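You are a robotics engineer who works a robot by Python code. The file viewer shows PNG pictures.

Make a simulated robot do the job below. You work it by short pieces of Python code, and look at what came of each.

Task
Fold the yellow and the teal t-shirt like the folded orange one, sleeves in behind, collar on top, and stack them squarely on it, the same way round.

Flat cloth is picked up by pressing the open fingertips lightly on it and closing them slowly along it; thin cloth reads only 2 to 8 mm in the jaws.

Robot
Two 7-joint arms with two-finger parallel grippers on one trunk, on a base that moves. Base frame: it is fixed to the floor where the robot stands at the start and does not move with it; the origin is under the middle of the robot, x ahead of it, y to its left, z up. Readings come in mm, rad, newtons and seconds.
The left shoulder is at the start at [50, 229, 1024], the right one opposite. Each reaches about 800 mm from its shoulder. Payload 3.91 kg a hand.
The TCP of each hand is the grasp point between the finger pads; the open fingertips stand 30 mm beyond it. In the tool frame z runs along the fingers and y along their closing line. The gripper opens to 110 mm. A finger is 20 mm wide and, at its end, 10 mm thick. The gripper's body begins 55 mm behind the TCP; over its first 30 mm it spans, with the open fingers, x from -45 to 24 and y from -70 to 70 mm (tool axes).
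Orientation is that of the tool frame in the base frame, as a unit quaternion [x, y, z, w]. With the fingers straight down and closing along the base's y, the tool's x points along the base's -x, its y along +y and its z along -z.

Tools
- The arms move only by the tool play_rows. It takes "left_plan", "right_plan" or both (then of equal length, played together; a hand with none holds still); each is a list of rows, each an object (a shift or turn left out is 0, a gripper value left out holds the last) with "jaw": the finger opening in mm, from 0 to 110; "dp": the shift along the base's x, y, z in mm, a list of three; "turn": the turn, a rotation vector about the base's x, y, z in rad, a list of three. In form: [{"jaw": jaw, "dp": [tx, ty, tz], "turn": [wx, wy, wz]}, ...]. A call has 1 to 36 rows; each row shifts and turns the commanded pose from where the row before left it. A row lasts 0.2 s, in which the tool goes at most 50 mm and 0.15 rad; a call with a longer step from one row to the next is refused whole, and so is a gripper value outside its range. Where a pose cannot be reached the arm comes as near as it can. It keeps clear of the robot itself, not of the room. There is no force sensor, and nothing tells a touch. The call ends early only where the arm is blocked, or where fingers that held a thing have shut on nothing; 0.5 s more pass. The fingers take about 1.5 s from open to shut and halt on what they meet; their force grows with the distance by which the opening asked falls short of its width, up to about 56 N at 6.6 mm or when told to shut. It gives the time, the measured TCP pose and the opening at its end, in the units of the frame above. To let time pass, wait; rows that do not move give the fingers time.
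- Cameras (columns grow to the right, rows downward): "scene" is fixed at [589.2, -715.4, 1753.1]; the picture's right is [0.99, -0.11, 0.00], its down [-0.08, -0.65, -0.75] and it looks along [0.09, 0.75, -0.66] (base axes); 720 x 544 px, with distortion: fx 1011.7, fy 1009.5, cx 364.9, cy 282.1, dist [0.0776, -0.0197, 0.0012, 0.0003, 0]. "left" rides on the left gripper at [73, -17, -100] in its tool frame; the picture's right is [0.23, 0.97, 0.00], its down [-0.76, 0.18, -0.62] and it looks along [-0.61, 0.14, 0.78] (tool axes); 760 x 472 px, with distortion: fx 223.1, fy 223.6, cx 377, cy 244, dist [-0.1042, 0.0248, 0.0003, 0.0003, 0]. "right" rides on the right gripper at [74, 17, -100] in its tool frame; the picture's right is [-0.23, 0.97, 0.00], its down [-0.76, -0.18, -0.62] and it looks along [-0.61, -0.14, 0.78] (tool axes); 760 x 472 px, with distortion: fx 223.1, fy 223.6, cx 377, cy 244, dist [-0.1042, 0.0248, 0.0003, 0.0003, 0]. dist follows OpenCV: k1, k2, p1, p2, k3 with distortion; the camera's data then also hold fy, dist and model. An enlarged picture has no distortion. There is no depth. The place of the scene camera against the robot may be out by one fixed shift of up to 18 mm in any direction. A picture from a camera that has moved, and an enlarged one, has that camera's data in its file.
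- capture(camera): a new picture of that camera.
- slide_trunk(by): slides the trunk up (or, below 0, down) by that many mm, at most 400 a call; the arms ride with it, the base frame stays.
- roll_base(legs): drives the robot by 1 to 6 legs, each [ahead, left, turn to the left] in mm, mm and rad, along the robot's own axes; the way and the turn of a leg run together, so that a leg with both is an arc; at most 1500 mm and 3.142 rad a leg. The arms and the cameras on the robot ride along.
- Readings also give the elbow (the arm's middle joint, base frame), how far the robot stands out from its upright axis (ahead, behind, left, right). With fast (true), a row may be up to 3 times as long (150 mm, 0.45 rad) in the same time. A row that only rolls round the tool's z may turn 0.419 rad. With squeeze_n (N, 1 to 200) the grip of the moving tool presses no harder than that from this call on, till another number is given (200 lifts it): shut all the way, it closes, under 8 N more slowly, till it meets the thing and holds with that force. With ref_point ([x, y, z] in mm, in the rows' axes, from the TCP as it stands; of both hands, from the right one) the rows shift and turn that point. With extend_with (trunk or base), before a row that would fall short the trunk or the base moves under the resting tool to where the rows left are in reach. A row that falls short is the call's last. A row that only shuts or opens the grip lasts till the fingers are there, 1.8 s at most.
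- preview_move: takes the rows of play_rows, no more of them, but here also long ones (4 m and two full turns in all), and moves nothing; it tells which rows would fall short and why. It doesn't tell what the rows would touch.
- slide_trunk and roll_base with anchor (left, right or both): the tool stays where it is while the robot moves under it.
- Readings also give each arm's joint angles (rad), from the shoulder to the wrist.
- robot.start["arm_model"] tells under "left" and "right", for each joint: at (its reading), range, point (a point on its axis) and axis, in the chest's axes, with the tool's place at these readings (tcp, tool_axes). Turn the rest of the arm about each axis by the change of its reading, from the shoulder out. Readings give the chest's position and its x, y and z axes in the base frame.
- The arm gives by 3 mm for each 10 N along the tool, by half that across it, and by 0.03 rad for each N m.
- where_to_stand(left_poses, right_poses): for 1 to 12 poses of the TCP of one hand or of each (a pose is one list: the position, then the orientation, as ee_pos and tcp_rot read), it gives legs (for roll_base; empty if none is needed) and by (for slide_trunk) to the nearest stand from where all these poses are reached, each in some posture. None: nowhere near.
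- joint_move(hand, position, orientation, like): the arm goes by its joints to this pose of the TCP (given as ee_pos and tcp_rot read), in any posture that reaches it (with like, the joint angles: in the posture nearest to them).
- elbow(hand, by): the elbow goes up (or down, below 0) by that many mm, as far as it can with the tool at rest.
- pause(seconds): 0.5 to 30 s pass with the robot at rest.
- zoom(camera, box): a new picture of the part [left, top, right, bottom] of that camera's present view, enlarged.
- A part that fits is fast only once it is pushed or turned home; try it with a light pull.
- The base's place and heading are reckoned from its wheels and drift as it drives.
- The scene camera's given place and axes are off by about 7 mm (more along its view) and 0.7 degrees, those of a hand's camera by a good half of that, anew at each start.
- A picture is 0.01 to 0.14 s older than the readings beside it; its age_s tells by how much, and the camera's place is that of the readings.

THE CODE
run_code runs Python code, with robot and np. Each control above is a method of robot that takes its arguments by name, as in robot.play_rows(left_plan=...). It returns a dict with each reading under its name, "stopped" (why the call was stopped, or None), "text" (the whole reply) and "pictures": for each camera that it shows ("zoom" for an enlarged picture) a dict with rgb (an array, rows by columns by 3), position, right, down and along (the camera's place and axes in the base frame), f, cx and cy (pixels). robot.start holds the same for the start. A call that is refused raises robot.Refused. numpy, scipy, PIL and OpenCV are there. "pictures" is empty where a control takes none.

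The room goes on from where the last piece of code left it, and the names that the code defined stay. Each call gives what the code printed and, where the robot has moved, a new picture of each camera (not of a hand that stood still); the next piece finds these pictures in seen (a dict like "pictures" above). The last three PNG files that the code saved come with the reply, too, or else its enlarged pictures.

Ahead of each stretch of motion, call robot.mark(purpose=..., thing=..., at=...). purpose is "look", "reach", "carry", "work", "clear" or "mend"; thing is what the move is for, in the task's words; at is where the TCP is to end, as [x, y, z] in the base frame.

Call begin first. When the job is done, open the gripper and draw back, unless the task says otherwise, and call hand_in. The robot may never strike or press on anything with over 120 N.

Request:
begin()

```text
The code runs in /workdir/runs/start0.
time: 0.0
left_ee_pos: [392.9, 251.5, 1089.3]
left_tcp_rot: [0.002, 1.0, -0.002, -0.002]
left_width: 110.0
left_joint angles: [2.646, 0.806, -2.175, 1.721, -0.859, 1.731, -2.395]
left_elbow: [168.1, 441.1, 1217.9]
right_ee_pos: [403.0, -107.2, 1102.4]
right_tcp_rot: [0.003, 1.0, 0.003, 0.001]
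right_width: 110.0
right_joint angles: [2.414, 0.483, -1.84, 1.576, -0.836, 1.721, -2.087]
right_elbow: [243.0, -356.0, 1233.0]
trunk travel left (down, up): [-244.0, 259.0]
robot x, y, heading: [0.4, 4.7, 0.0]
stands out: [450.0, 300.0, 520.0, 420.0]
chest position: [0.0, 0.0, 1024.3]
chest axes: [[1.0, 0.0, 0.0], [0.0, 1.0, 0.0], [0.0, 0.0, 1.0]]
at 0 s; pictures: scene, right, left
```

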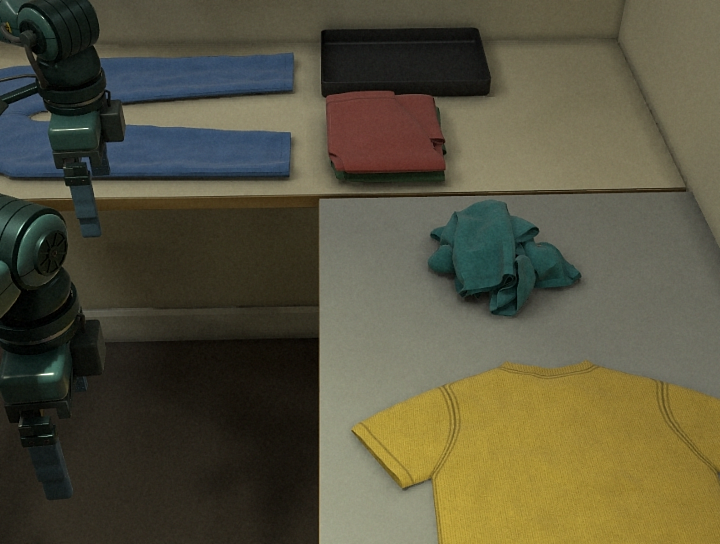

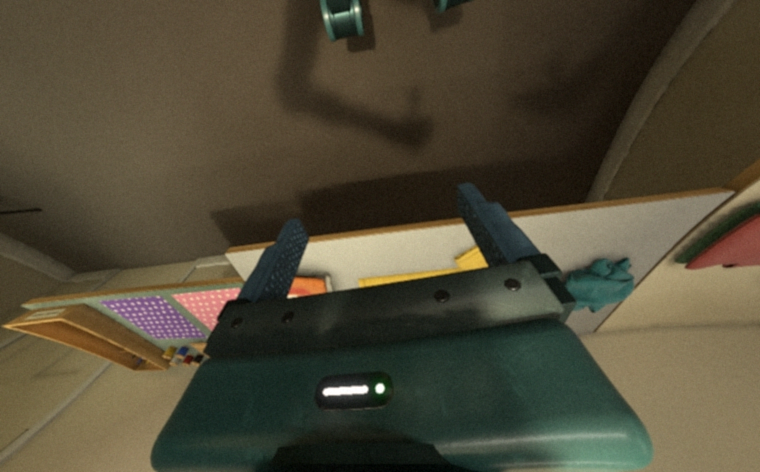

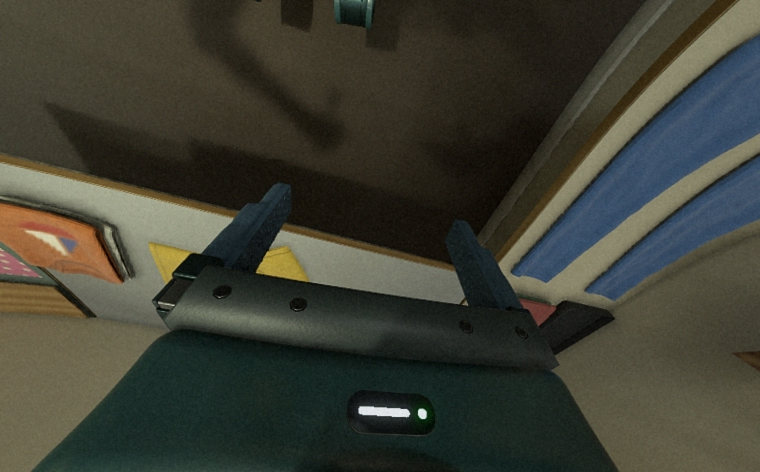

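```python
import json
s=robot.start
for k,v in s.items():
    if k!='pictures': print(k, v)
for c,p in s['pictures'].items():
    print(c,{k:(v if k!='rgb' else v.shape) for k,v in p.items()})
print([m for m in dir(robot) if not m.startswith('_')])
```

```text
stopped None
text time: 0.0
left_ee_pos: [392.9, 251.5, 1089.3]
left_tcp_rot: [0.002, 1.0, -0.002, -0.002]
left_width: 110.0
left_joint angles: [2.646, 0.806, -2.175, 1.721, -0.859, 1.731, -2.395]
left_elbow: [168.1, 441.1, 1217.9]
right_ee_pos: [403.0, -107.2, 1102.4]
right_tcp_rot: [0.003, 1.0, 0.003, 0.001]
right_width: 110.0
right_joint angles: [2.414, 0.483, -1.84, 1.576, -0.836, 1.721, -2.087]
right_elbow: [243.0, -356.0, 1233.0]
trunk travel left (down, up): [-244.0, 259.0]
robot x, y, heading: [0.4, 4.7, 0.0]
stands out: [450.0, 300.0, 520.0, 420.0]
chest position: [0.0, 0.0, 1024.3]
chest axes: [[1.0, 0.0, 0.0], [0.0, 1.0, 0.0], [0.0, 0.0, 1.0]]
time 0.0
left_ee_pos [392.9, 251.5, 1089.3]
left_tcp_rot [0.002, 1.0, -0.002, -0.002]
left_width 110.0
left_joint angles [2.646, 0.806, -2.175, 1.721, -0.859, 1.731, -2.395]
left_elbow [168.1, 441.1, 1217.9]
right_ee_pos [403.0, -107.2, 1102.4]
right_tcp_rot [0.003, 1.0, 0.003, 0.001]
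right_width 110.0
right_joint angles [2.414, 0.483, -1.84, 1.576, -0.836, 1.721, -2.087]
right_elbow [243.0, -356.0, 1233.0]
trunk travel left (down, up) [-244.0, 259.0]
robot x, y, heading [0.4, 4.7, 0.0]
stands out [450.0, 300.0, 520.0, 420.0]
chest position [0.0, 0.0, 1024.3]
chest axes [[1.0, 0.0, 0.0], [0.0, 1.0, 0.0], [0.0, 0.0, 1.0]]
arm_model {'left': {'at': [2.64662, 0.80547, -2.17381, 1.72055, -0.8587, 1.73137, -2.39546], 'range': [[-1.15192, 2.96706], [-0.40143, 2.56563], [-2.56563, 2.56563], [0.03491, 2.51327], [-2.86234, 2.86234], [-2.00713, 2.00713], [-3.00197, 3.00197]], 'point': [[50.0, 164.6, 0.0], [50.0, 229.0, 0.0], [80.6, 296.1, 56.7], [167.6, 441.2, 194.0], [245.9, 389.2, 222.2], [393.5, 252.2, 254.7], [393.2, 252.0, 199.7]], 'axis': [[0.0, -1.0, 0.0], [-0.88, 0.0, 0.475], [-0.329, -0.7212, -0.6096], [0.5305, 0.3929, -0.7511], [-0.7234, 0.6717, -0.1595], [0.6811, 0.7321, -0.0059], [0.0043, 0.0041, 1.0]], 'slides': [False, False, False, False, False, False, False], 'tcp': [392.7, 251.4, 64.7], 'tool_axes': [[-1.0, 0.0031, 0.0043], [0.0031, 1.0, -0.0041], [-0.0043, -0.0041, -1.0]]}, 'right': {'at': [2.41396, 0.48258, -1.83905, 1.57516, -0.83601, 1.72089, -2.08724], 'range': [[-1.15192, 2.96706], [-0.40143, 2.56563], [-2.56563, 2.56563], [0.03491, 2.51327], [-2.86234, 2.86234], [-2.00713, 2.00713], [-3.00197, 3.00197]], 'point': [[50.0, -164.6, 0.0], [50.0, -229.0, 0.0], [104.8, -272.2, 61.5], [242.6, -355.8, 208.2], [301.7, -282.8, 236.3], [402.3, -108.2, 267.9], [402.4, -107.9, 212.9]], 'axis': [[0.0, -1.0, 0.0], [0.7467, 0.0, -0.6651], [0.5892, -0.4641, 0.6614], [-0.6382, 0.2348, 0.7332], [0.493, 0.8561, 0.155], [-0.8666, 0.499, 0.0003], [0.0025, 0.005, -1.0]], 'slides': [False, False, False, False, False, False, False], 'tcp': [402.8, -107.2, 77.9],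 'tool_axes': [[-1.0, 0.006, -0.0025], [0.006, 1.0, 0.005], [0.0025, 0.005, -1.0]]}}
scene {'position': array([ 589.2, -715.4, 1753.1]), 'right': array([ 0.9934, -0.1144,  0.    ]), 'down': array([-0.0752, -0.6531, -0.7535]), 'along': array([ 0.0862,  0.7485, -0.6575]), 'f': 1011.7, 'cx': 364.9, 'cy': 282.1, 'fy': 1009.5, 'dist': array([ 0.0776, -0.0197,  0.0012,  0.0003,  0.    ]), 'model': 'radial', 'age_s': 0.03, 'rgb': (544, 720, 3)}
right {'position': array([ 329.5,  -90.3, 1203. ]), 'right': array([0.2331, 0.9724, 0.0066]), 'down': array([ 0.7592, -0.1862,  0.6236]), 'along': array([ 0.6077, -0.1403, -0.7816]), 'f': 223.1, 'cx': 377.0, 'cy': 244.0, 'fy': 223.6, 'dist': array([-0.1042,  0.0248,  0.0003,  0.0003,  0.    ]), 'model': 'radial', 'age_s': 0.03, 'rgb': (472, 760, 3)}
left {'position': array([ 319.7,  235.3, 1190.4]), 'right': array([-0.2239,  0.9746, -0.0013]), 'down': array([0.7651, 0.1766, 0.6191]), 'along': array([ 0.6037,  0.1376, -0.7853]), 'f': 223.1, 'cx': 377.0, 'cy': 244.0, 'fy': 223.6, 'dist': array([-0.1042,  0.0248,  0.0003,  0.0003,  0.    ]), 'model': 'radial', 'age_s': 0.038, 'rgb': (472, 760, 3)}
['Refused', 'start']
at 0 s; pictures: none, as the robot has not moved
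```

```python
import cv2, os
from PIL import Image
from scipy.spatial.transform import Rotation as R
def ray(p,u,v):
    K=np.array([[p['f'],0,p['cx']],[0,p.get('fy',p['f']),p['cy']],[0,0,1]])
    d=np.array(p.get('dist',np.zeros(5)),float)
    xy=cv2.undistortPointsIter(np.array([[[u,v]]],float),K,d,None,None,(cv2.TERM_CRITERIA_COUNT|cv2.TERM_CRITERIA_EPS,100,1e-9))[0,0]
    r=xy[0]*np.array(p['right'])+xy[1]*np.array(p['down'])+np.array(p['along'])
    return r/np.linalg.norm(r)
def hit(p,u,v,z):
    r=ray(p,u,v);o=np.array(p['position'])
    return o+r*(z-o[2])/r[2]
def proj(p,P):
    P=np.atleast_2d(P).astype(float)-np.array(p['position'])
    x=P@np.array(p['right']);y=P@np.array(p['down']);z=P@np.array(p['along'])
    zz=np.where(z>1e-3,z,1e-3)
    x=x/zz;y=y/zz
    k=np.array(p.get('dist',np.zeros(5)),float)
    r2=x*x+y*y
    f=1+k[0]*r2+k[1]*r2**2+k[4]*r2**3
    xd=x*f+2*k[2]*x*y+k[3]*(r2+2*x*x); yd=y*f+k[2]*(r2+2*y*y)+2*k[3]*x*y
    uv=np.stack([xd*p['f']+p['cx'],yd*p.get('fy',p['f'])+p['cy']],1)
    uv[(z<=1e-3)|(r2>9)]=-1e4
    return uv
def tri(obs):
    A=np.zeros((3,3));b=np.zeros(3)
    for p,u,v in obs:
        r=ray(p,u,v);M=np.eye(3)-np.outer(r,r);A+=M;b+=M@np.array(p['position'])
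    X=np.linalg.solve(A,b)
    return X,[float(np.linalg.norm(np.cross(X-np.array(p['position']),ray(p,u,v)))) for p,u,v in obs]
def ortho(p,z,xr,yr,s=1.0,grid=100,name=None):
    # picture: up = +x, left = +y
    xs=np.arange(xr[1],xr[0],-1/s);ys=np.arange(yr[1],yr[0],-1/s)
    Y,X=np.meshgrid(ys,xs)
    uv=proj(p,np.stack([X.ravel(),Y.ravel(),np.full(X.size,z)],1)).astype(np.float32)
    im=cv2.remap(np.ascontiguousarray(p['rgb']),uv[:,0].reshape(X.shape),uv[:,1].reshape(X.shape),cv2.INTER_CUBIC)
    if grid:
        ov=im.copy()
        for x in range(int(np.ceil(xr[0]/grid))*grid,int(xr[1])+1,grid):
            r=int(round((xr[1]-x)*s));cv2.line(ov,(0,r),(im.shape[1],r),(255,255,255),1)
        for y in range(int(np.ceil(yr[0]/grid))*grid,int(yr[1])+1,grid):
            c=int(round((yr[1]-y)*s));cv2.line(ov,(c,0),(c,im.shape[0]),(255,255,255),1)
        im=cv2.addWeighted(im,0.75,ov,0.25,0)
        for x in range(int(np.ceil(xr[0]/grid))*grid,int(xr[1])+1,grid):
            r=int(round((xr[1]-x)*s));cv2.putText(im,str(x),(2,r-2),0,0.4,(255,255,255),1)
        for y in range(int(np.ceil(yr[0]/grid))*grid,int(yr[1])+1,grid):
            c=int(round((yr[1]-y)*s));cv2.putText(im,str(y),(c+2,12),0,0.4,(255,255,255),1)
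    if name: Image.fromarray(im).save(name)
    return im
S0=robot.start['pictures']
r=robot.zoom(camera='left',box=[0,150,200,330]); zl=r['pictures']['zoom']
r=robot.zoom(camera='right',box=[200,200,420,340]); zr=r['pictures']['zoom']
r=robot.zoom(camera='scene',box=[400,170,620,340]); zs=r['pictures']['zoom']
print({k:(v if k!='rgb' else v.shape) for k,v in zs.items()})
```

```text
{'position': array([ 589.2, -715.4, 1753.1]), 'right': array([ 0.9934, -0.1144,  0.    ]), 'down': array([-0.0752, -0.6531, -0.7535]), 'along': array([ 0.0862,  0.7485, -0.6575]), 'f': 3247.4, 'cx': -103.8, 'cy': 360.3, 'age_s': 0.03, 'rgb': (546, 720, 3)}
at 0 s; pictures: 002_zoom.png, 003_zoom.png, 004_zoom.png
```

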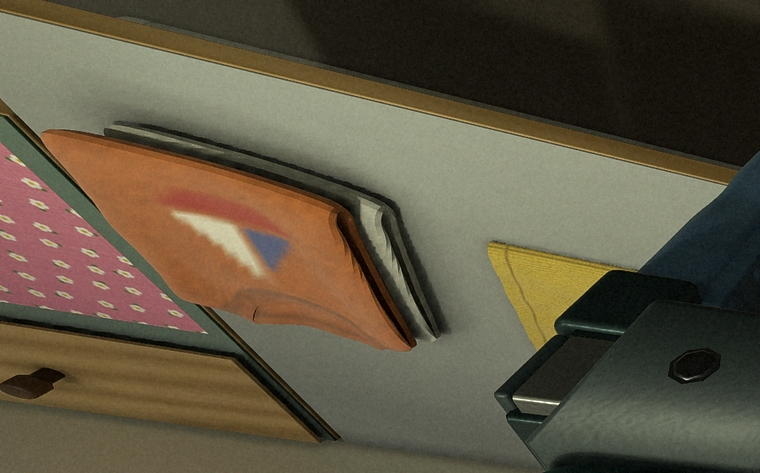

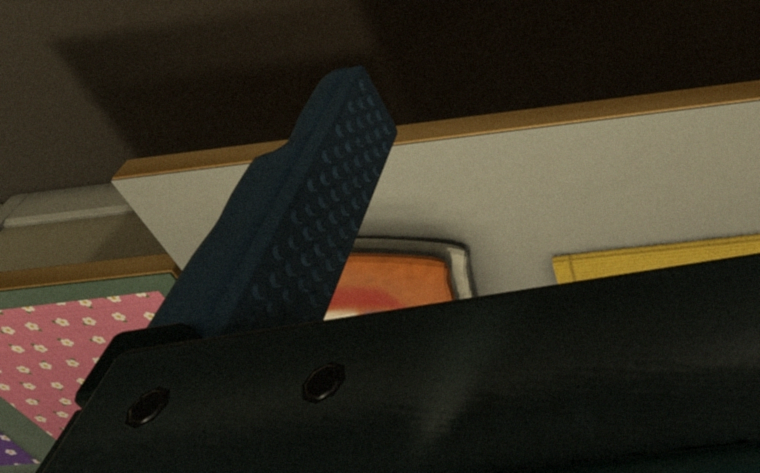

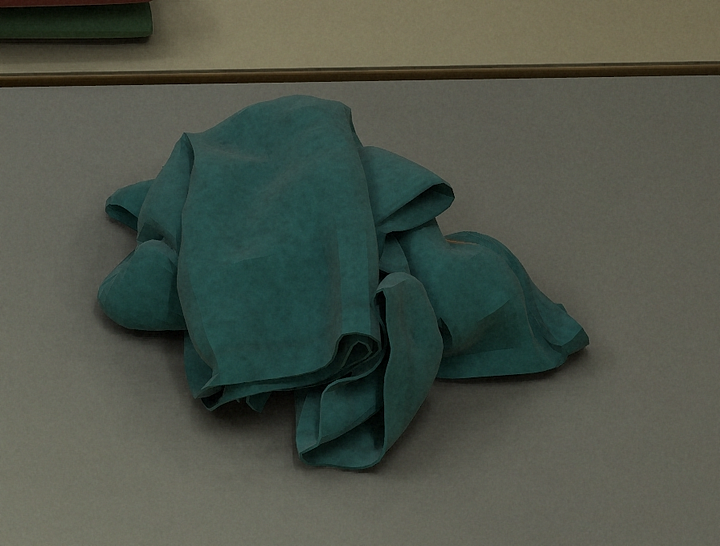

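```python
r=robot.zoom(camera='scene',box=[320,340,620,544]); z1=r['pictures']['zoom']
r=robot.zoom(camera='right',box=[420,170,760,340]); z2=r['pictures']['zoom']
r=robot.zoom(camera='left',box=[200,200,360,320]); z3=r['pictures']['zoom']
```

```text
at 0 s; pictures: 005_zoom.png, 006_zoom.png, 007_zoom.png
```

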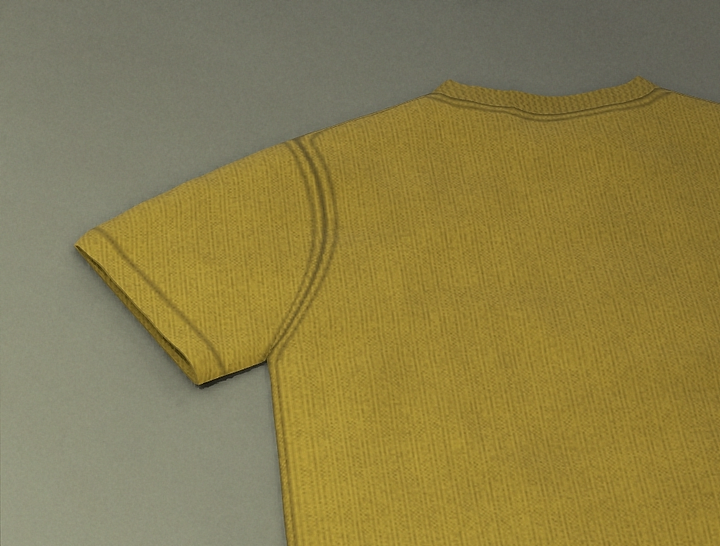

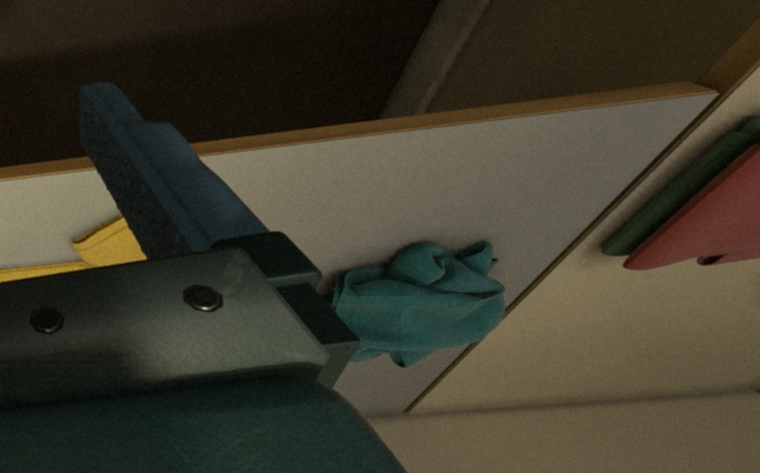

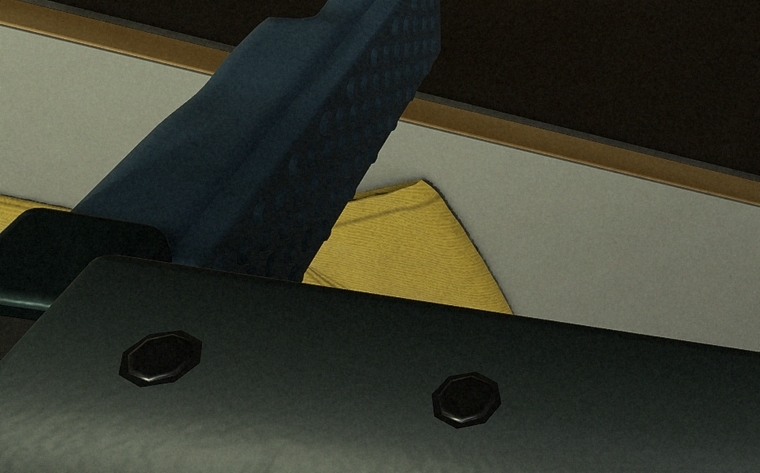

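```python
print('sleeve tip',tri([(z1,76,245),(z3,424,180)]))
print('sleeve low',tri([(z1,198,385),(z2,73,240)]))
print('hem corner',tri([(zl,488,242),(zr,553,257)]))
print('table corner',tri([(S0['scene'],319.5,198),(z2,719,94)]))
print('table far corner',tri([(S0['scene'],689,191),(z2,406,413)]))
print('orange corner',tri([(zl,343,207),(zr,447,259)]))
```

```text
sleeve tip (array([669.16087536, 102.21515496, 798.44068981]), [3.472255712283277, 3.4722557122831423])
sleeve low (array([717.86989538,   5.95304679, 806.73144603]), [6.528247563729696, 6.528247563729694])
hem corner (array([ 735.77307925, -235.23490963,  806.44961969]), [2.434028001444616, 2.4340280014445717])
table corner (array([662.80268472, 554.88764712, 824.77901896]), [5.588286869172656, 5.588286869172762])
table far corner (array([1247.55211727,  535.8584574 ,  808.47584317]), [10.580048429107727, 10.580048429107771])
orange corner (array([ 695.48398725, -307.70629403,  829.42692658]), [1.6896175753006364, 1.6896175753006066])
at 0 s; pictures: none, as the robot has not moved
```

```python
ZT=803
for c in ['scene','left','right']:
    ortho(S0[c],ZT,(550,1400),(-900,800),0.7,name=f'o_{c}.png')
```

```text
at 0 s; pictures: o_scene.png, o_left.png, o_right.png
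```

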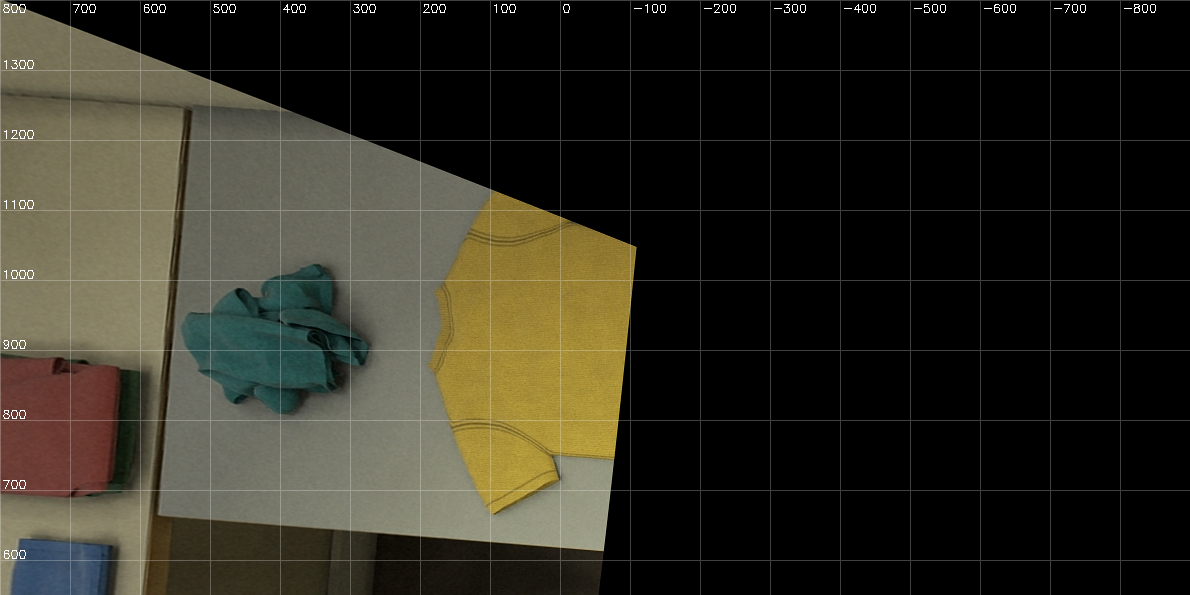

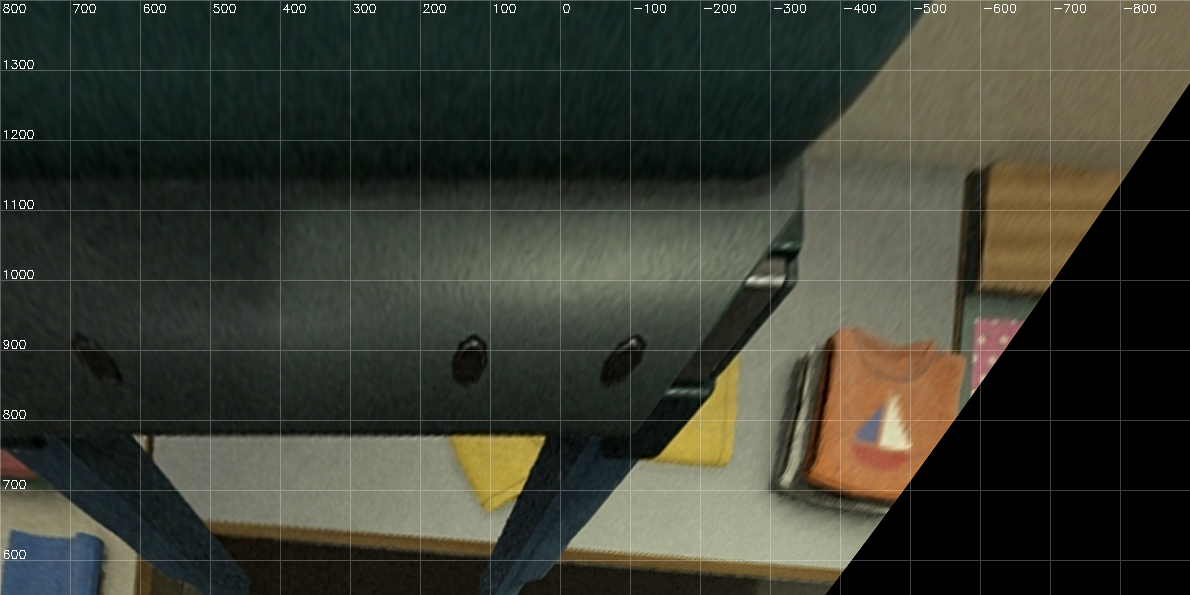

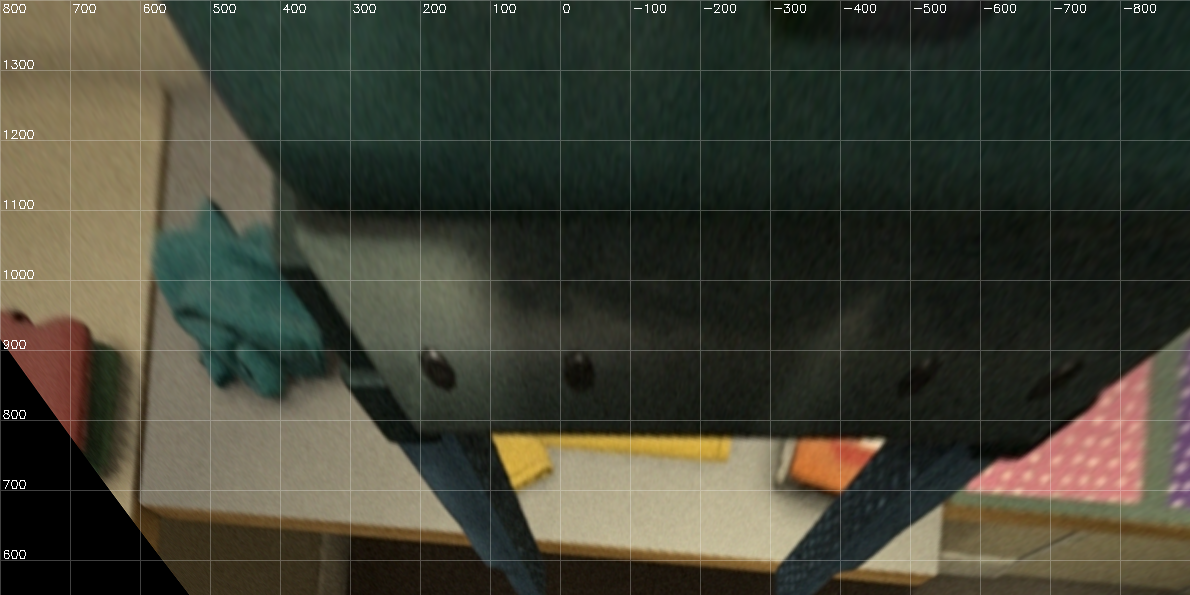

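```python
r=robot.zoom(camera='right',box=[200,0,560,224]); za=r['pictures']['zoom']
r=robot.zoom(camera='left',box=[200,0,560,224]); zb=r['pictures']['zoom']
r=robot.zoom(camera='scene',box=[0,180,400,544]); zc=r['pictures']['zoom']
print(tri([(S0['right'],342,40),(S0['left'],355,25)]))
print(hit(S0['right'],342,40,80),hit(S0['left'],355,25,80),hit(S0['right'],450,12,80))
```

```text
(array([ -1636.27975383,  -1366.46568676, -13505.11249633]), [13.717300991610392, 13.717300991610818])
[ 180.46261297 -187.78901041   80.        ] [170.86133675 114.31706042  80.        ] [192.26509927 230.03163587  80.        ]
at 0 s; pictures: 008_zoom.png, 009_zoom.png, 010_zoom.png
```

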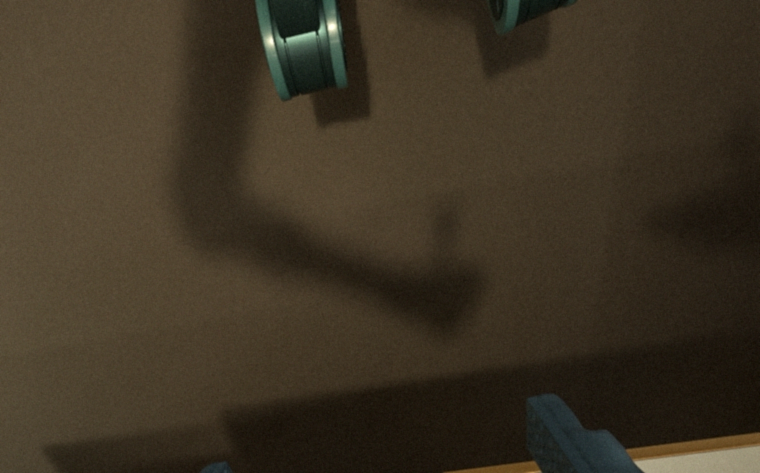

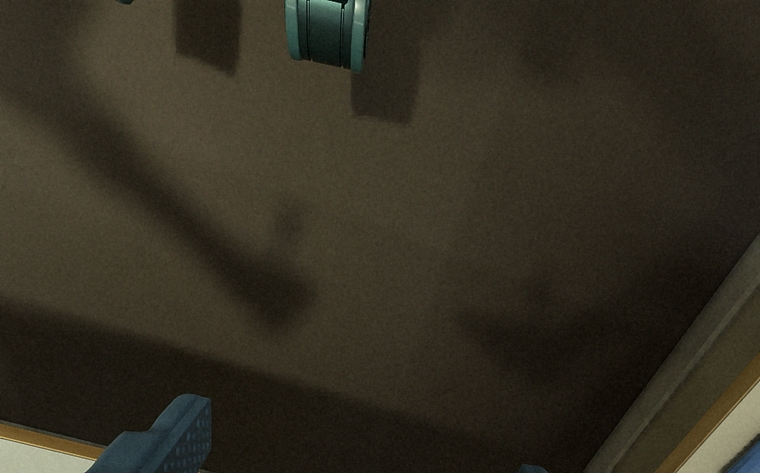

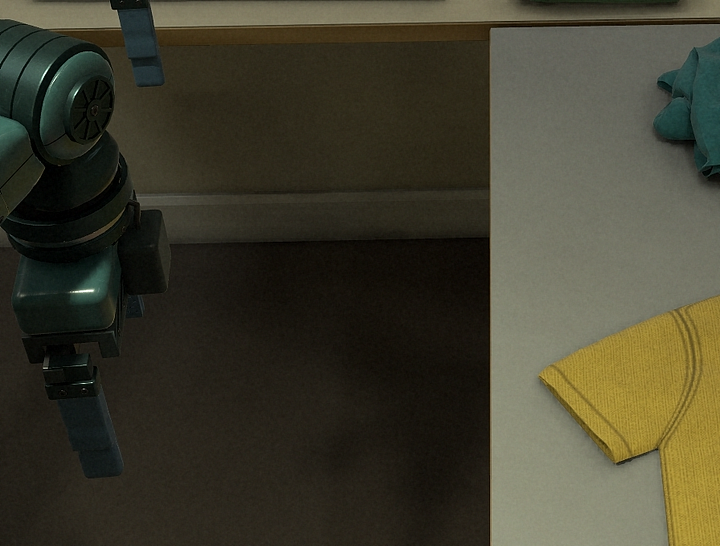

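```python
def show(r):
    print({k:r[k] for k in r if k in('stopped','time','left_ee_pos','left_tcp_rot','left_width','right_ee_pos','right_tcp_rot','right_width','robot x, y, heading','chest position','left_elbow','right_elbow')})
robot.mark(purpose='reach',thing='yellow t-shirt',at=[760,190,1089])
st=robot.roll_base(legs=[[350,0,-0.078]])
print(st['text'])
```

```text
time: 2.5
left_ee_pos: [760.0, 205.4, 1089.1]
left_tcp_rot: [0.042, 0.999, -0.002, -0.003]
left_width: 110.0
left_joint angles: [2.646, 0.805, -2.175, 1.721, -0.859, 1.731, -2.395]
left_elbow: [551.1, 412.8, 1219.1]
right_ee_pos: [741.3, -152.9, 1102.3]
right_tcp_rot: [0.043, 0.999, 0.002, 0.001]
right_width: 110.0
right_joint angles: [2.414, 0.482, -1.84, 1.576, -0.836, 1.721, -2.087]
right_elbow: [561.9, -388.2, 1232.8]
trunk travel left (down, up): [-244.0, 259.0]
robot x, y, heading: [348.1, -13.6, -0.086]
stands out: [450.0, 300.0, 520.0, 420.0]
chest position: [348.5, -14.0, 1024.2]
chest axes: [[0.9968, -0.0798, -0.0002], [0.0798, 0.9968, 0.0], [0.0002, 0.0, 1.0]]
at 3 s; pictures: scene, right, left
```

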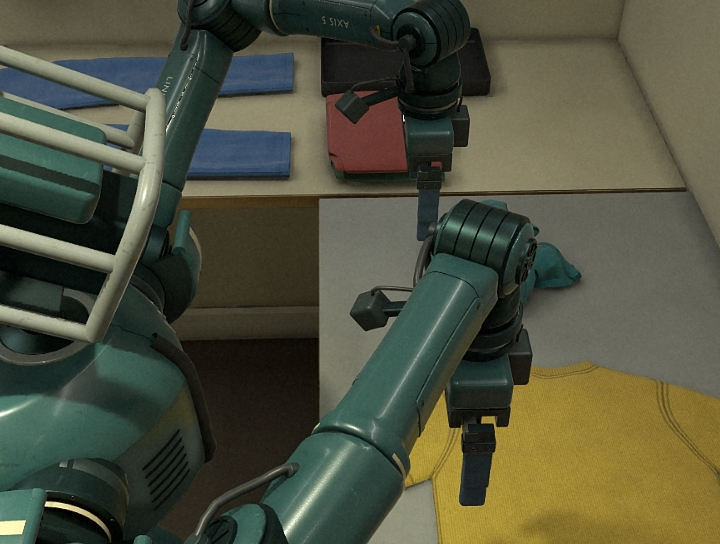

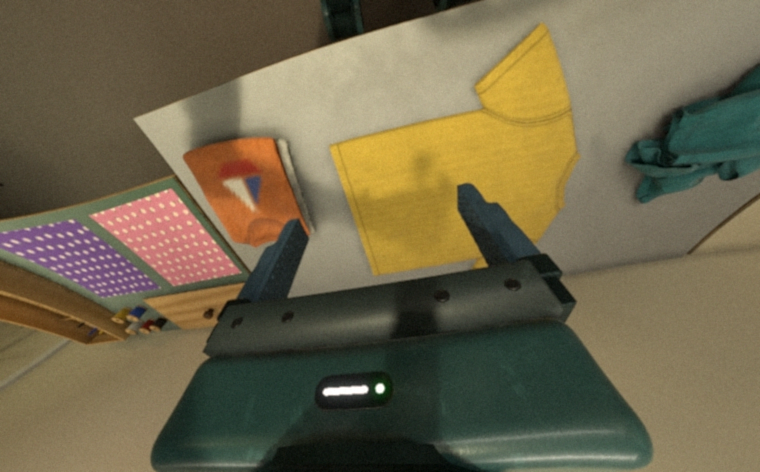

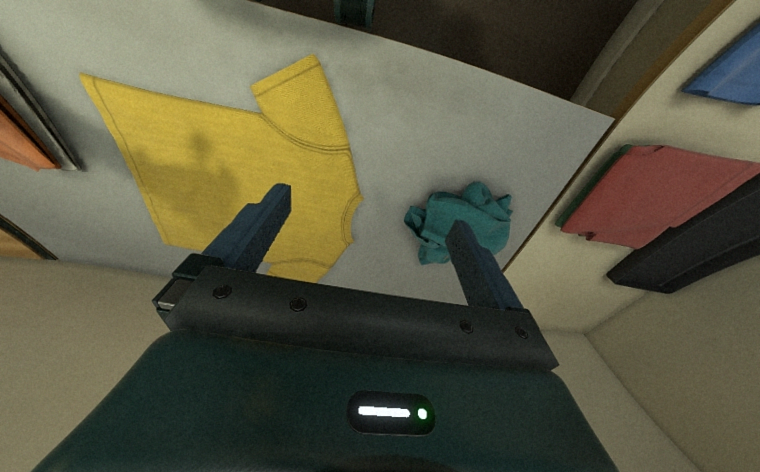

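```python
S1=dict(seen)
for z in (950,1050,1150): print(z,hit(S1['scene'],214,440,z))
z4=robot.zoom(camera='right',box=[160,120,340,260])['pictures']['zoom']
z5=robot.zoom(camera='right',box=[300,10,620,290])['pictures']['zoom']
z6=robot.zoom(camera='left',box=[60,40,400,290])['pictures']['zoom']
```

```text
950 [513.40444    -27.44113921 950.        ]
1050 [ 522.84231324 -113.10405301 1050.        ]
1150 [ 532.28018648 -198.76696682 1150.        ]
at 3 s; pictures: 013_zoom.png, 014_zoom.png, 015_zoom.png
```

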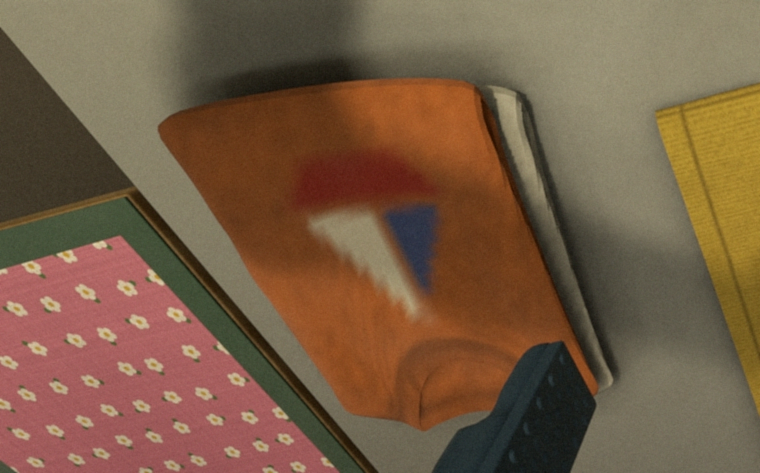

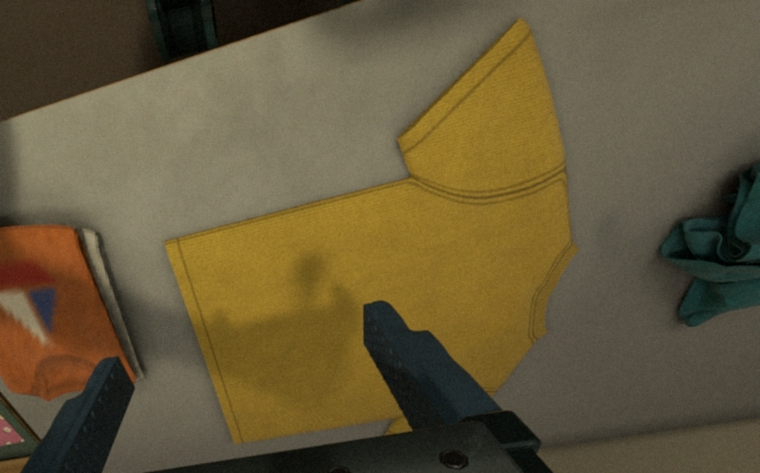

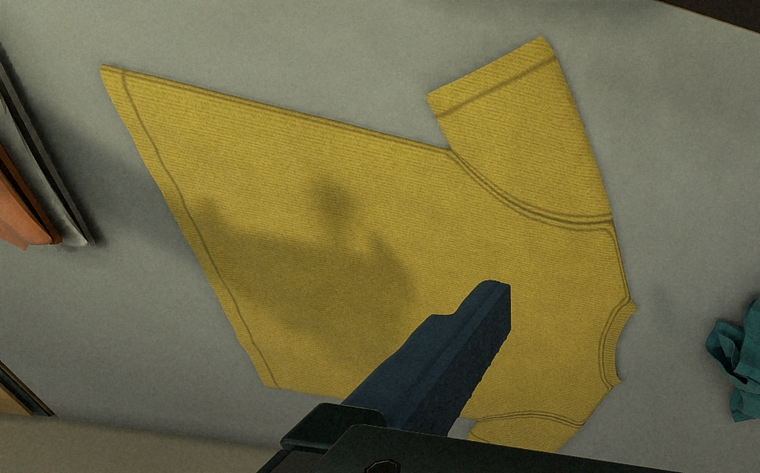

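```python
A=-0.078
Rt=R.from_rotvec([0,0,A]).as_matrix()   # table->base
def T2B(p): return Rt@np.array(p,float)
def B2T(p): return Rt.T@np.array(p,float)
def pT(p):
    q=dict(p)
    for k in('position','right','down','along'): q[k]=B2T(p[k])
    return q
pts={'hemN':((165,241),(101,65)),'hemF':((232,443),(265,387)),'armpitN':((411,178),(449,149)),'slvlowN':((398,138),(426,96)),'slvtipN':((521,18),(542,36)),'shN':((566,168),(613,219)),'neckN':((577,246),(637,307)),'neckF':((545,336),(621,380))}
for k,(a,b) in pts.items():
    X,e=tri([(pT(z5),*a),(pT(z6),*b)]);print(k,X.round(1),np.round(e,1))
print('orange nearleft',tri([(pT(z4),472,84),(pT(zl),343,207)]))
print('orange nearright',tri([(pT(z4),159,128),(pT(zl),42,134)]))
print('orange neckR',tri([(pT(z4),422,429),(pT(zl),256,323)]))
print('sail top',tri([(pT(z4),420,320),(pT(zl),265,277)]))
print('orange farleft',tri([(pT(z4),598,392),(pT(zl),413,349),(pT(z6),58,241)]))
ortho(pT(S1['right']),803,(580,1250),(-560,660),0.9,name='a.png');ortho(pT(S1['left']),803,(580,1250),(-560,660),0.9,name='b.png')
ortho(pT(z4),845,(680,960),(-450,-170),2.5,grid=50,name='c.png');
```

```text
hemN [ 753.6 -176.7  807.5] [2.3 2.3]
hemF [1081.9 -184.6  805.8] [1.2 1.2]
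armpitN [753.7  80.1 808.9] [4.2 4.2]
slvlowN [718.9  66.3 808.7] [3.4 3.4]
slvtipN [662.7 156.3 810.7] [3.8 3.8]
shN [779.9 226.2 808.5] [5.1 5.1]
neckN [865.7 265.9 805.2] [3.9 3.9]
neckF [977.4 265.1 803.9] [8. 8.]
orange nearleft (array([ 718.60459956, -257.42290222,  825.79841508]), [1.0894383755510961, 1.089438375550953])
orange nearright (array([ 697.35098327, -422.31736496,  834.19011991]), [0.7992675794764449, 0.7992675794764795])
orange neckR (array([ 912.12742466, -411.06106669,  827.91579   ]), [0.2433996427043579, 0.24339964270425932])
sail top (array([ 832.00362907, -361.53824865,  828.79877099]), [0.7907052085348849, 0.7907052085350706])
orange farleft (array([ 905.48649952, -273.40384451,  831.74129266]), [3.2539050701216756, 0.44644004400586845, 3.186459029441811])
at 3 s; pictures: a.png, b.png, c.png
```

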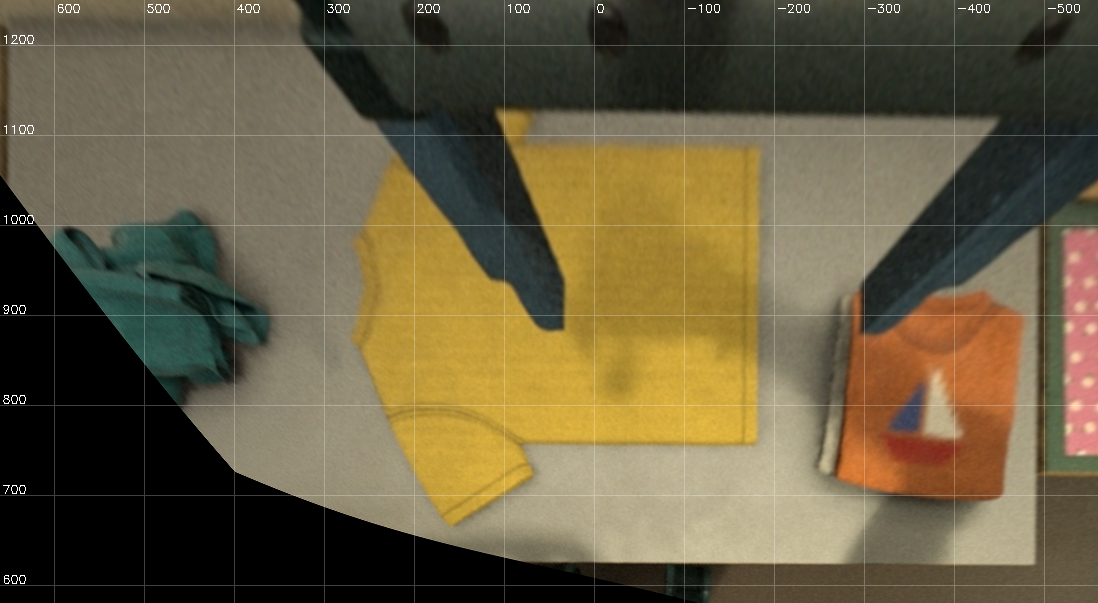

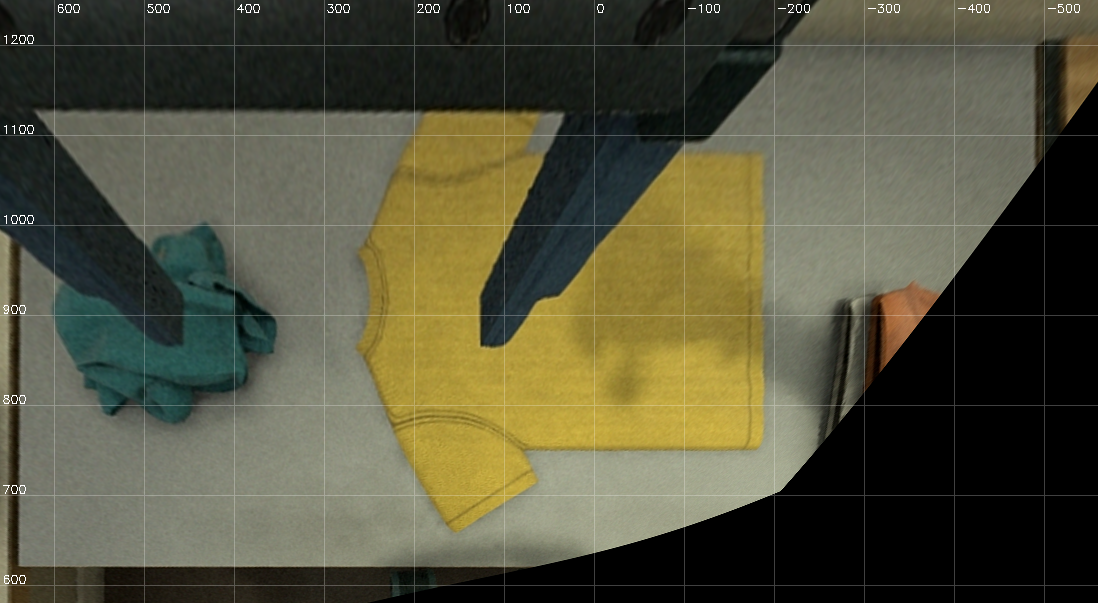

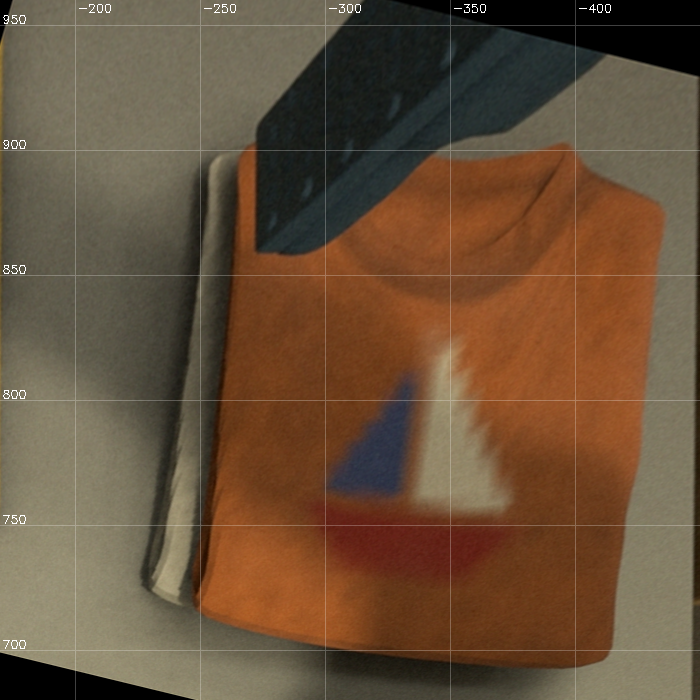

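```python
for uv in [(214,440),(208,462),(195,480),(180,502),(160,525),(140,542)]:
    print(uv,[B2T(hit(S1['scene'],*uv,z)).round() for z in (780,810,900,1000)])
print(B2T([348.5,-14,0]))
zz=robot.zoom(camera='scene',box=[60,330,320,544])
```

```text
(214, 440) [array([487., 157., 780.]), array([491., 131., 810.]), array([506.,  55., 900.]), array([ 522.,  -30., 1000.])]
(208, 462) [array([482., 122., 780.]), array([487.,  98., 810.]), array([502.,  25., 900.]), array([ 519.,  -56., 1000.])]
(195, 480) [array([469.,  96., 780.]), array([474.,  73., 810.]), array([490.,   2., 900.]), array([ 508.,  -77., 1000.])]
(180, 502) [array([454.,  65., 780.]), array([460.,  42., 810.]), array([478., -25., 900.]), array([ 497., -101., 1000.])]
(160, 525) [array([435.,  34., 780.]), array([442.,  12., 810.]), array([461., -52., 900.]), array([ 482., -124., 1000.])]
(140, 542) [array([416.,  12., 780.]), array([423.,  -9., 810.]), array([444., -71., 900.]), array([ 467., -141., 1000.])]
[348.53129343  13.19801123   0.        ]
at 3 s; pictures: 016_zoom.png
```

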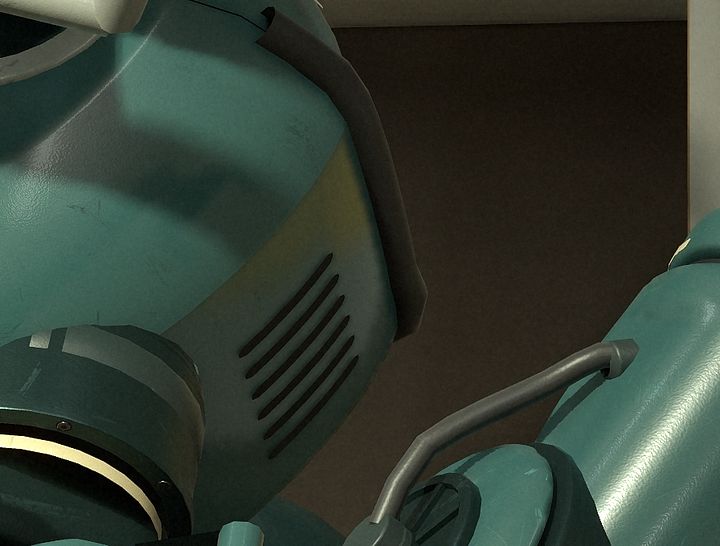

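```python
R0=np.diag([-1.,1,-1])
def ori(tilt=0,yaw=0,roll=0,spin=0):
    # table frame; tilt>0: fingers point ahead; roll>0: fingers point left; yaw about vertical; spin: about own axis first (as a yaw)
    d=np.radians
    return R.from_euler('z',d(yaw))*R.from_euler('y',-d(tilt))*R.from_euler('x',d(roll))*R.from_euler('z',d(spin))*R.from_matrix(R0)
RT=R.from_matrix(Rt)
def meas(h,s=None):
    s=s or st
    Rb=R.from_quat(s[h+'_tcp_rot']);Rr=RT.inv()*Rb
    return B2T(s[h+'_ee_pos'])+Rr.apply([0,0,30]),Rr
CMD={}
def sync(hs=('left','right')):
    for h in hs: CMD[h]=meas(h)
sync()
JAW={'left':110,'right':110}
def tcp(p,r): return T2B(np.array(p,float)-r.apply([0,0,30]))
def mkrows(h,poses):
    # poses: list of (tip,rot,jaw or None), one a row
    p0,r0=CMD[h];rows=[]
    for p,r,j in poses:
        row={'dp':[float(x) for x in tcp(p,r)-tcp(p0,r0)],'turn':[float(x) for x in ((RT*r)*(RT*r0).inv()).as_rotvec()]}
        if j is not None: row['jaw']=float(j)
        rows.append(row);p0,r0=np.array(p,float),r
    return rows
from scipy.interpolate import PchipInterpolator, CubicSpline
from scipy.spatial.transform import Slerp
def path(h,way,n,ease=0.5,start=None,w=None):
    # way: list of (tip,rot[,jaw]); smooth through the points, n rows; w: the knots' shares of the way
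    p0,r0=start or CMD[h]
    P=np.array([p0]+[x[0] for x in way],float);Rs=R.concatenate([r0]+[x[1] for x in way])
    if w is None:
        d=np.linalg.norm(np.diff(P,axis=0),axis=1)+100*np.array([(Rs[i+1]*Rs[i].inv()).magnitude() for i in range(len(way))])+1e-3
        k=np.r_[0,np.cumsum(d)]/d.sum()
    else: k=np.r_[0,w]
    t=np.arange(1,n+1)/n;t=(1-ease)*t+ease*(0.5-0.5*np.cos(np.pi*t));t=np.clip(t,0,1);k[-1]=1
    pp=PchipInterpolator(k,P)(t);rr=Slerp(k,Rs)(t)
    out=[];last=None
    for i in range(n):
        seg=min(np.searchsorted(k,t[i]-1e-9)-1,len(way)-1);x=way[max(seg,0)]
        j=x[2] if len(x)>2 else None
        out.append((pp[i],rr[i],j if j!=last else None));last=j
    return out
def rep(s=None):
    s=s or st
    print('t',s['time'],'stopped',s['stopped'],'chest',B2T(s['chest position']).round())
    for h in('left','right'):
        p,r=meas(h,s);print(h,'tip',p.round(1),'err',(p-CMD[h][0]).round(1),'rot err',np.degrees((r*CMD[h][1].inv()).as_rotvec()).round(1),'w',s[h+'_width'],'elb',B2T(s[h+'_elbow']).round(),'q',s[h+'_joint angles'])
def prev(L=None,Rr=None):
    kw={}
    if L: kw['left_plan']=mkrows('left',L)
    if Rr: kw['right_plan']=mkrows('right',Rr)
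    for k,v in kw.items(): print(k,len(v),'max step',round(max(np.linalg.norm(x['dp']) for x in v),1),round(max(np.linalg.norm(x['turn']) for x in v),3))
    r=robot.preview_move(**kw);print(r['text'])
def play(L=None,Rr=None,quiet=False,**kw):
    global st
    if L: kw['left_plan']=mkrows('left',L)
    if Rr: kw['right_plan']=mkrows('right',Rr)
    st=robot.play_rows(**kw)
    if L: CMD['left']=(np.array(L[-1][0],float),L[-1][1])
    if Rr: CMD['right']=(np.array(Rr[-1][0],float),Rr[-1][1])
    if st['stopped']: print(st['text'])
    if not quiet: rep()
    return st
def mark(purpose,thing,tip,r=None):
    robot.mark(purpose=purpose,thing=thing,at=[float(round(x)) for x in tcp(tip,r or ori())])
L=path('left',[((703,138,845),ori(10),50)],9)
Rr=path('right',[((770,-142,845),ori(15),50)],9)
prev(L,Rr)
mark('reach','yellow t-shirt',(703,138,845))
play(L,Rr);
```

```text
left_plan 9 max step 36.0 0.026
right_plan 9 max step 33.2 0.037
every row is in reach
t 4.8 stopped None chest [ 349.   13. 1024.]
left tip [702.5 137.9 844.8] err [-0.5 -0.1 -0.2] rot err [-0.3 -0.2 -0. ] w 49.7 elb [ 602.  397. 1203.] q [2.339, 0.572, -2.231, 2.297, -1.37, 1.028, -1.635]
right tip [ 770.  -141.5  844.9] err [ 0.   0.5 -0.1] rot err [ 0.   0.2 -0.2] w 50.3 elb [ 606. -405. 1155.] q [2.173, 0.71, -2.138, 2.15, -1.531, 1.15, -1.784]
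at 5 s; pictures: scene, right, left
```

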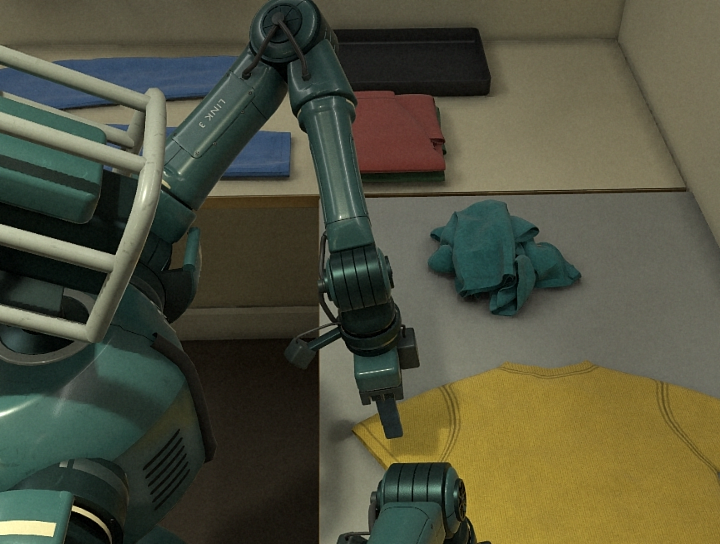

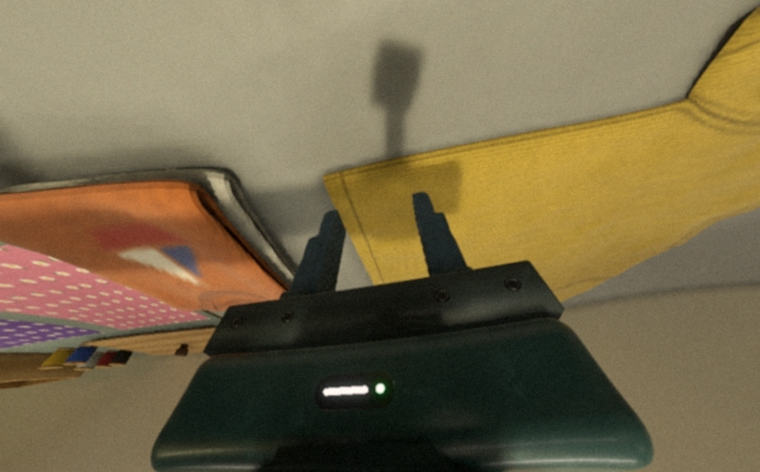

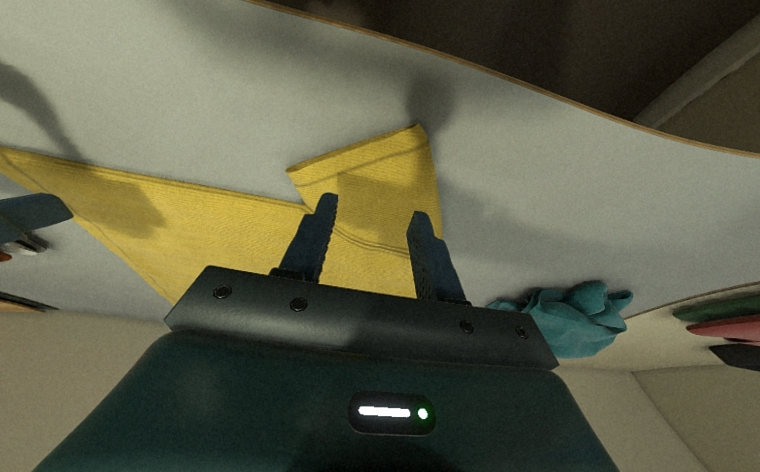

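```python
S2=dict(seen)
print('R hem',tri([(pT(S2['right']),324,176),(pT(z5),165,241)]))
print('R armpit',tri([(pT(S2['right']),689,98),(pT(z5),411,178)]))
print('L tip',tri([(pT(S2['left']),418,124),(pT(z6),542,36)]))
print('L low',tri([(pT(S2['left']),286,170),(pT(z6),426,96)]))
def tipmarks(im,h,xr,yr,s,p=None,w=None,yaw=0):
    p=CMD[h][0] if p is None else p; w=w or st[h+'_width']
    Q=R.from_euler('z',np.radians(yaw))
    for sg in(-1,1):
        c=np.array([np.array(p)+Q.apply([a,sg*b,0]) for a,b in[(-10,w/2),(10,w/2),(10,w/2+10),(-10,w/2+10)]])
        cv2.polylines(im,[np.stack([(yr[1]-c[:,1])*s,(xr[1]-c[:,0])*s],1).astype(np.int32)],True,(255,0,0),1)
    return im
a=tipmarks(ortho(pT(S2['left']),806,(620,870),(10,260),2,grid=50),'left',(620,870),(10,260),2)
b=tipmarks(ortho(pT(S2['right']),806,(660,910),(-300,-50),2,grid=50),'right',(660,910),(-300,-50),2)
Image.fromarray(np.hstack([a,b])).save('a.png')
z=robot.zoom(camera='left',box=[280,150,460,290])
Image.fromarray(z['pictures']['zoom']['rgb']).save('b.png')
for h in('left','right'):
    p,r=meas(h);print(h,proj(pT(S2[h]),[p+r.apply([0,25,0]),p+r.apply([0,-25,0])]))
```

```text
R hem (array([ 754.19202624, -175.30301548,  815.39465321]), [0.5540988621149263, 0.554098862114699])
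R armpit (array([761.83374178,  81.93851121, 802.49346867]), [2.6879848893118767, 2.687984889311916])
L tip (array([657.91622594, 154.23058862, 799.8147311 ]), [0.8907883356592934, 0.8907883356592109])
L low (array([716.59457389,  62.20465804, 799.53541125]), [0.07512823736715785, 0.07512823736716137])
left [[411.92616423 217.4674988 ]
 [339.40905139 202.76163669]]
right [[414.59092064 202.68524637]
 [341.93521026 217.48930756]]
at 5 s; pictures: a.png, b.png
```

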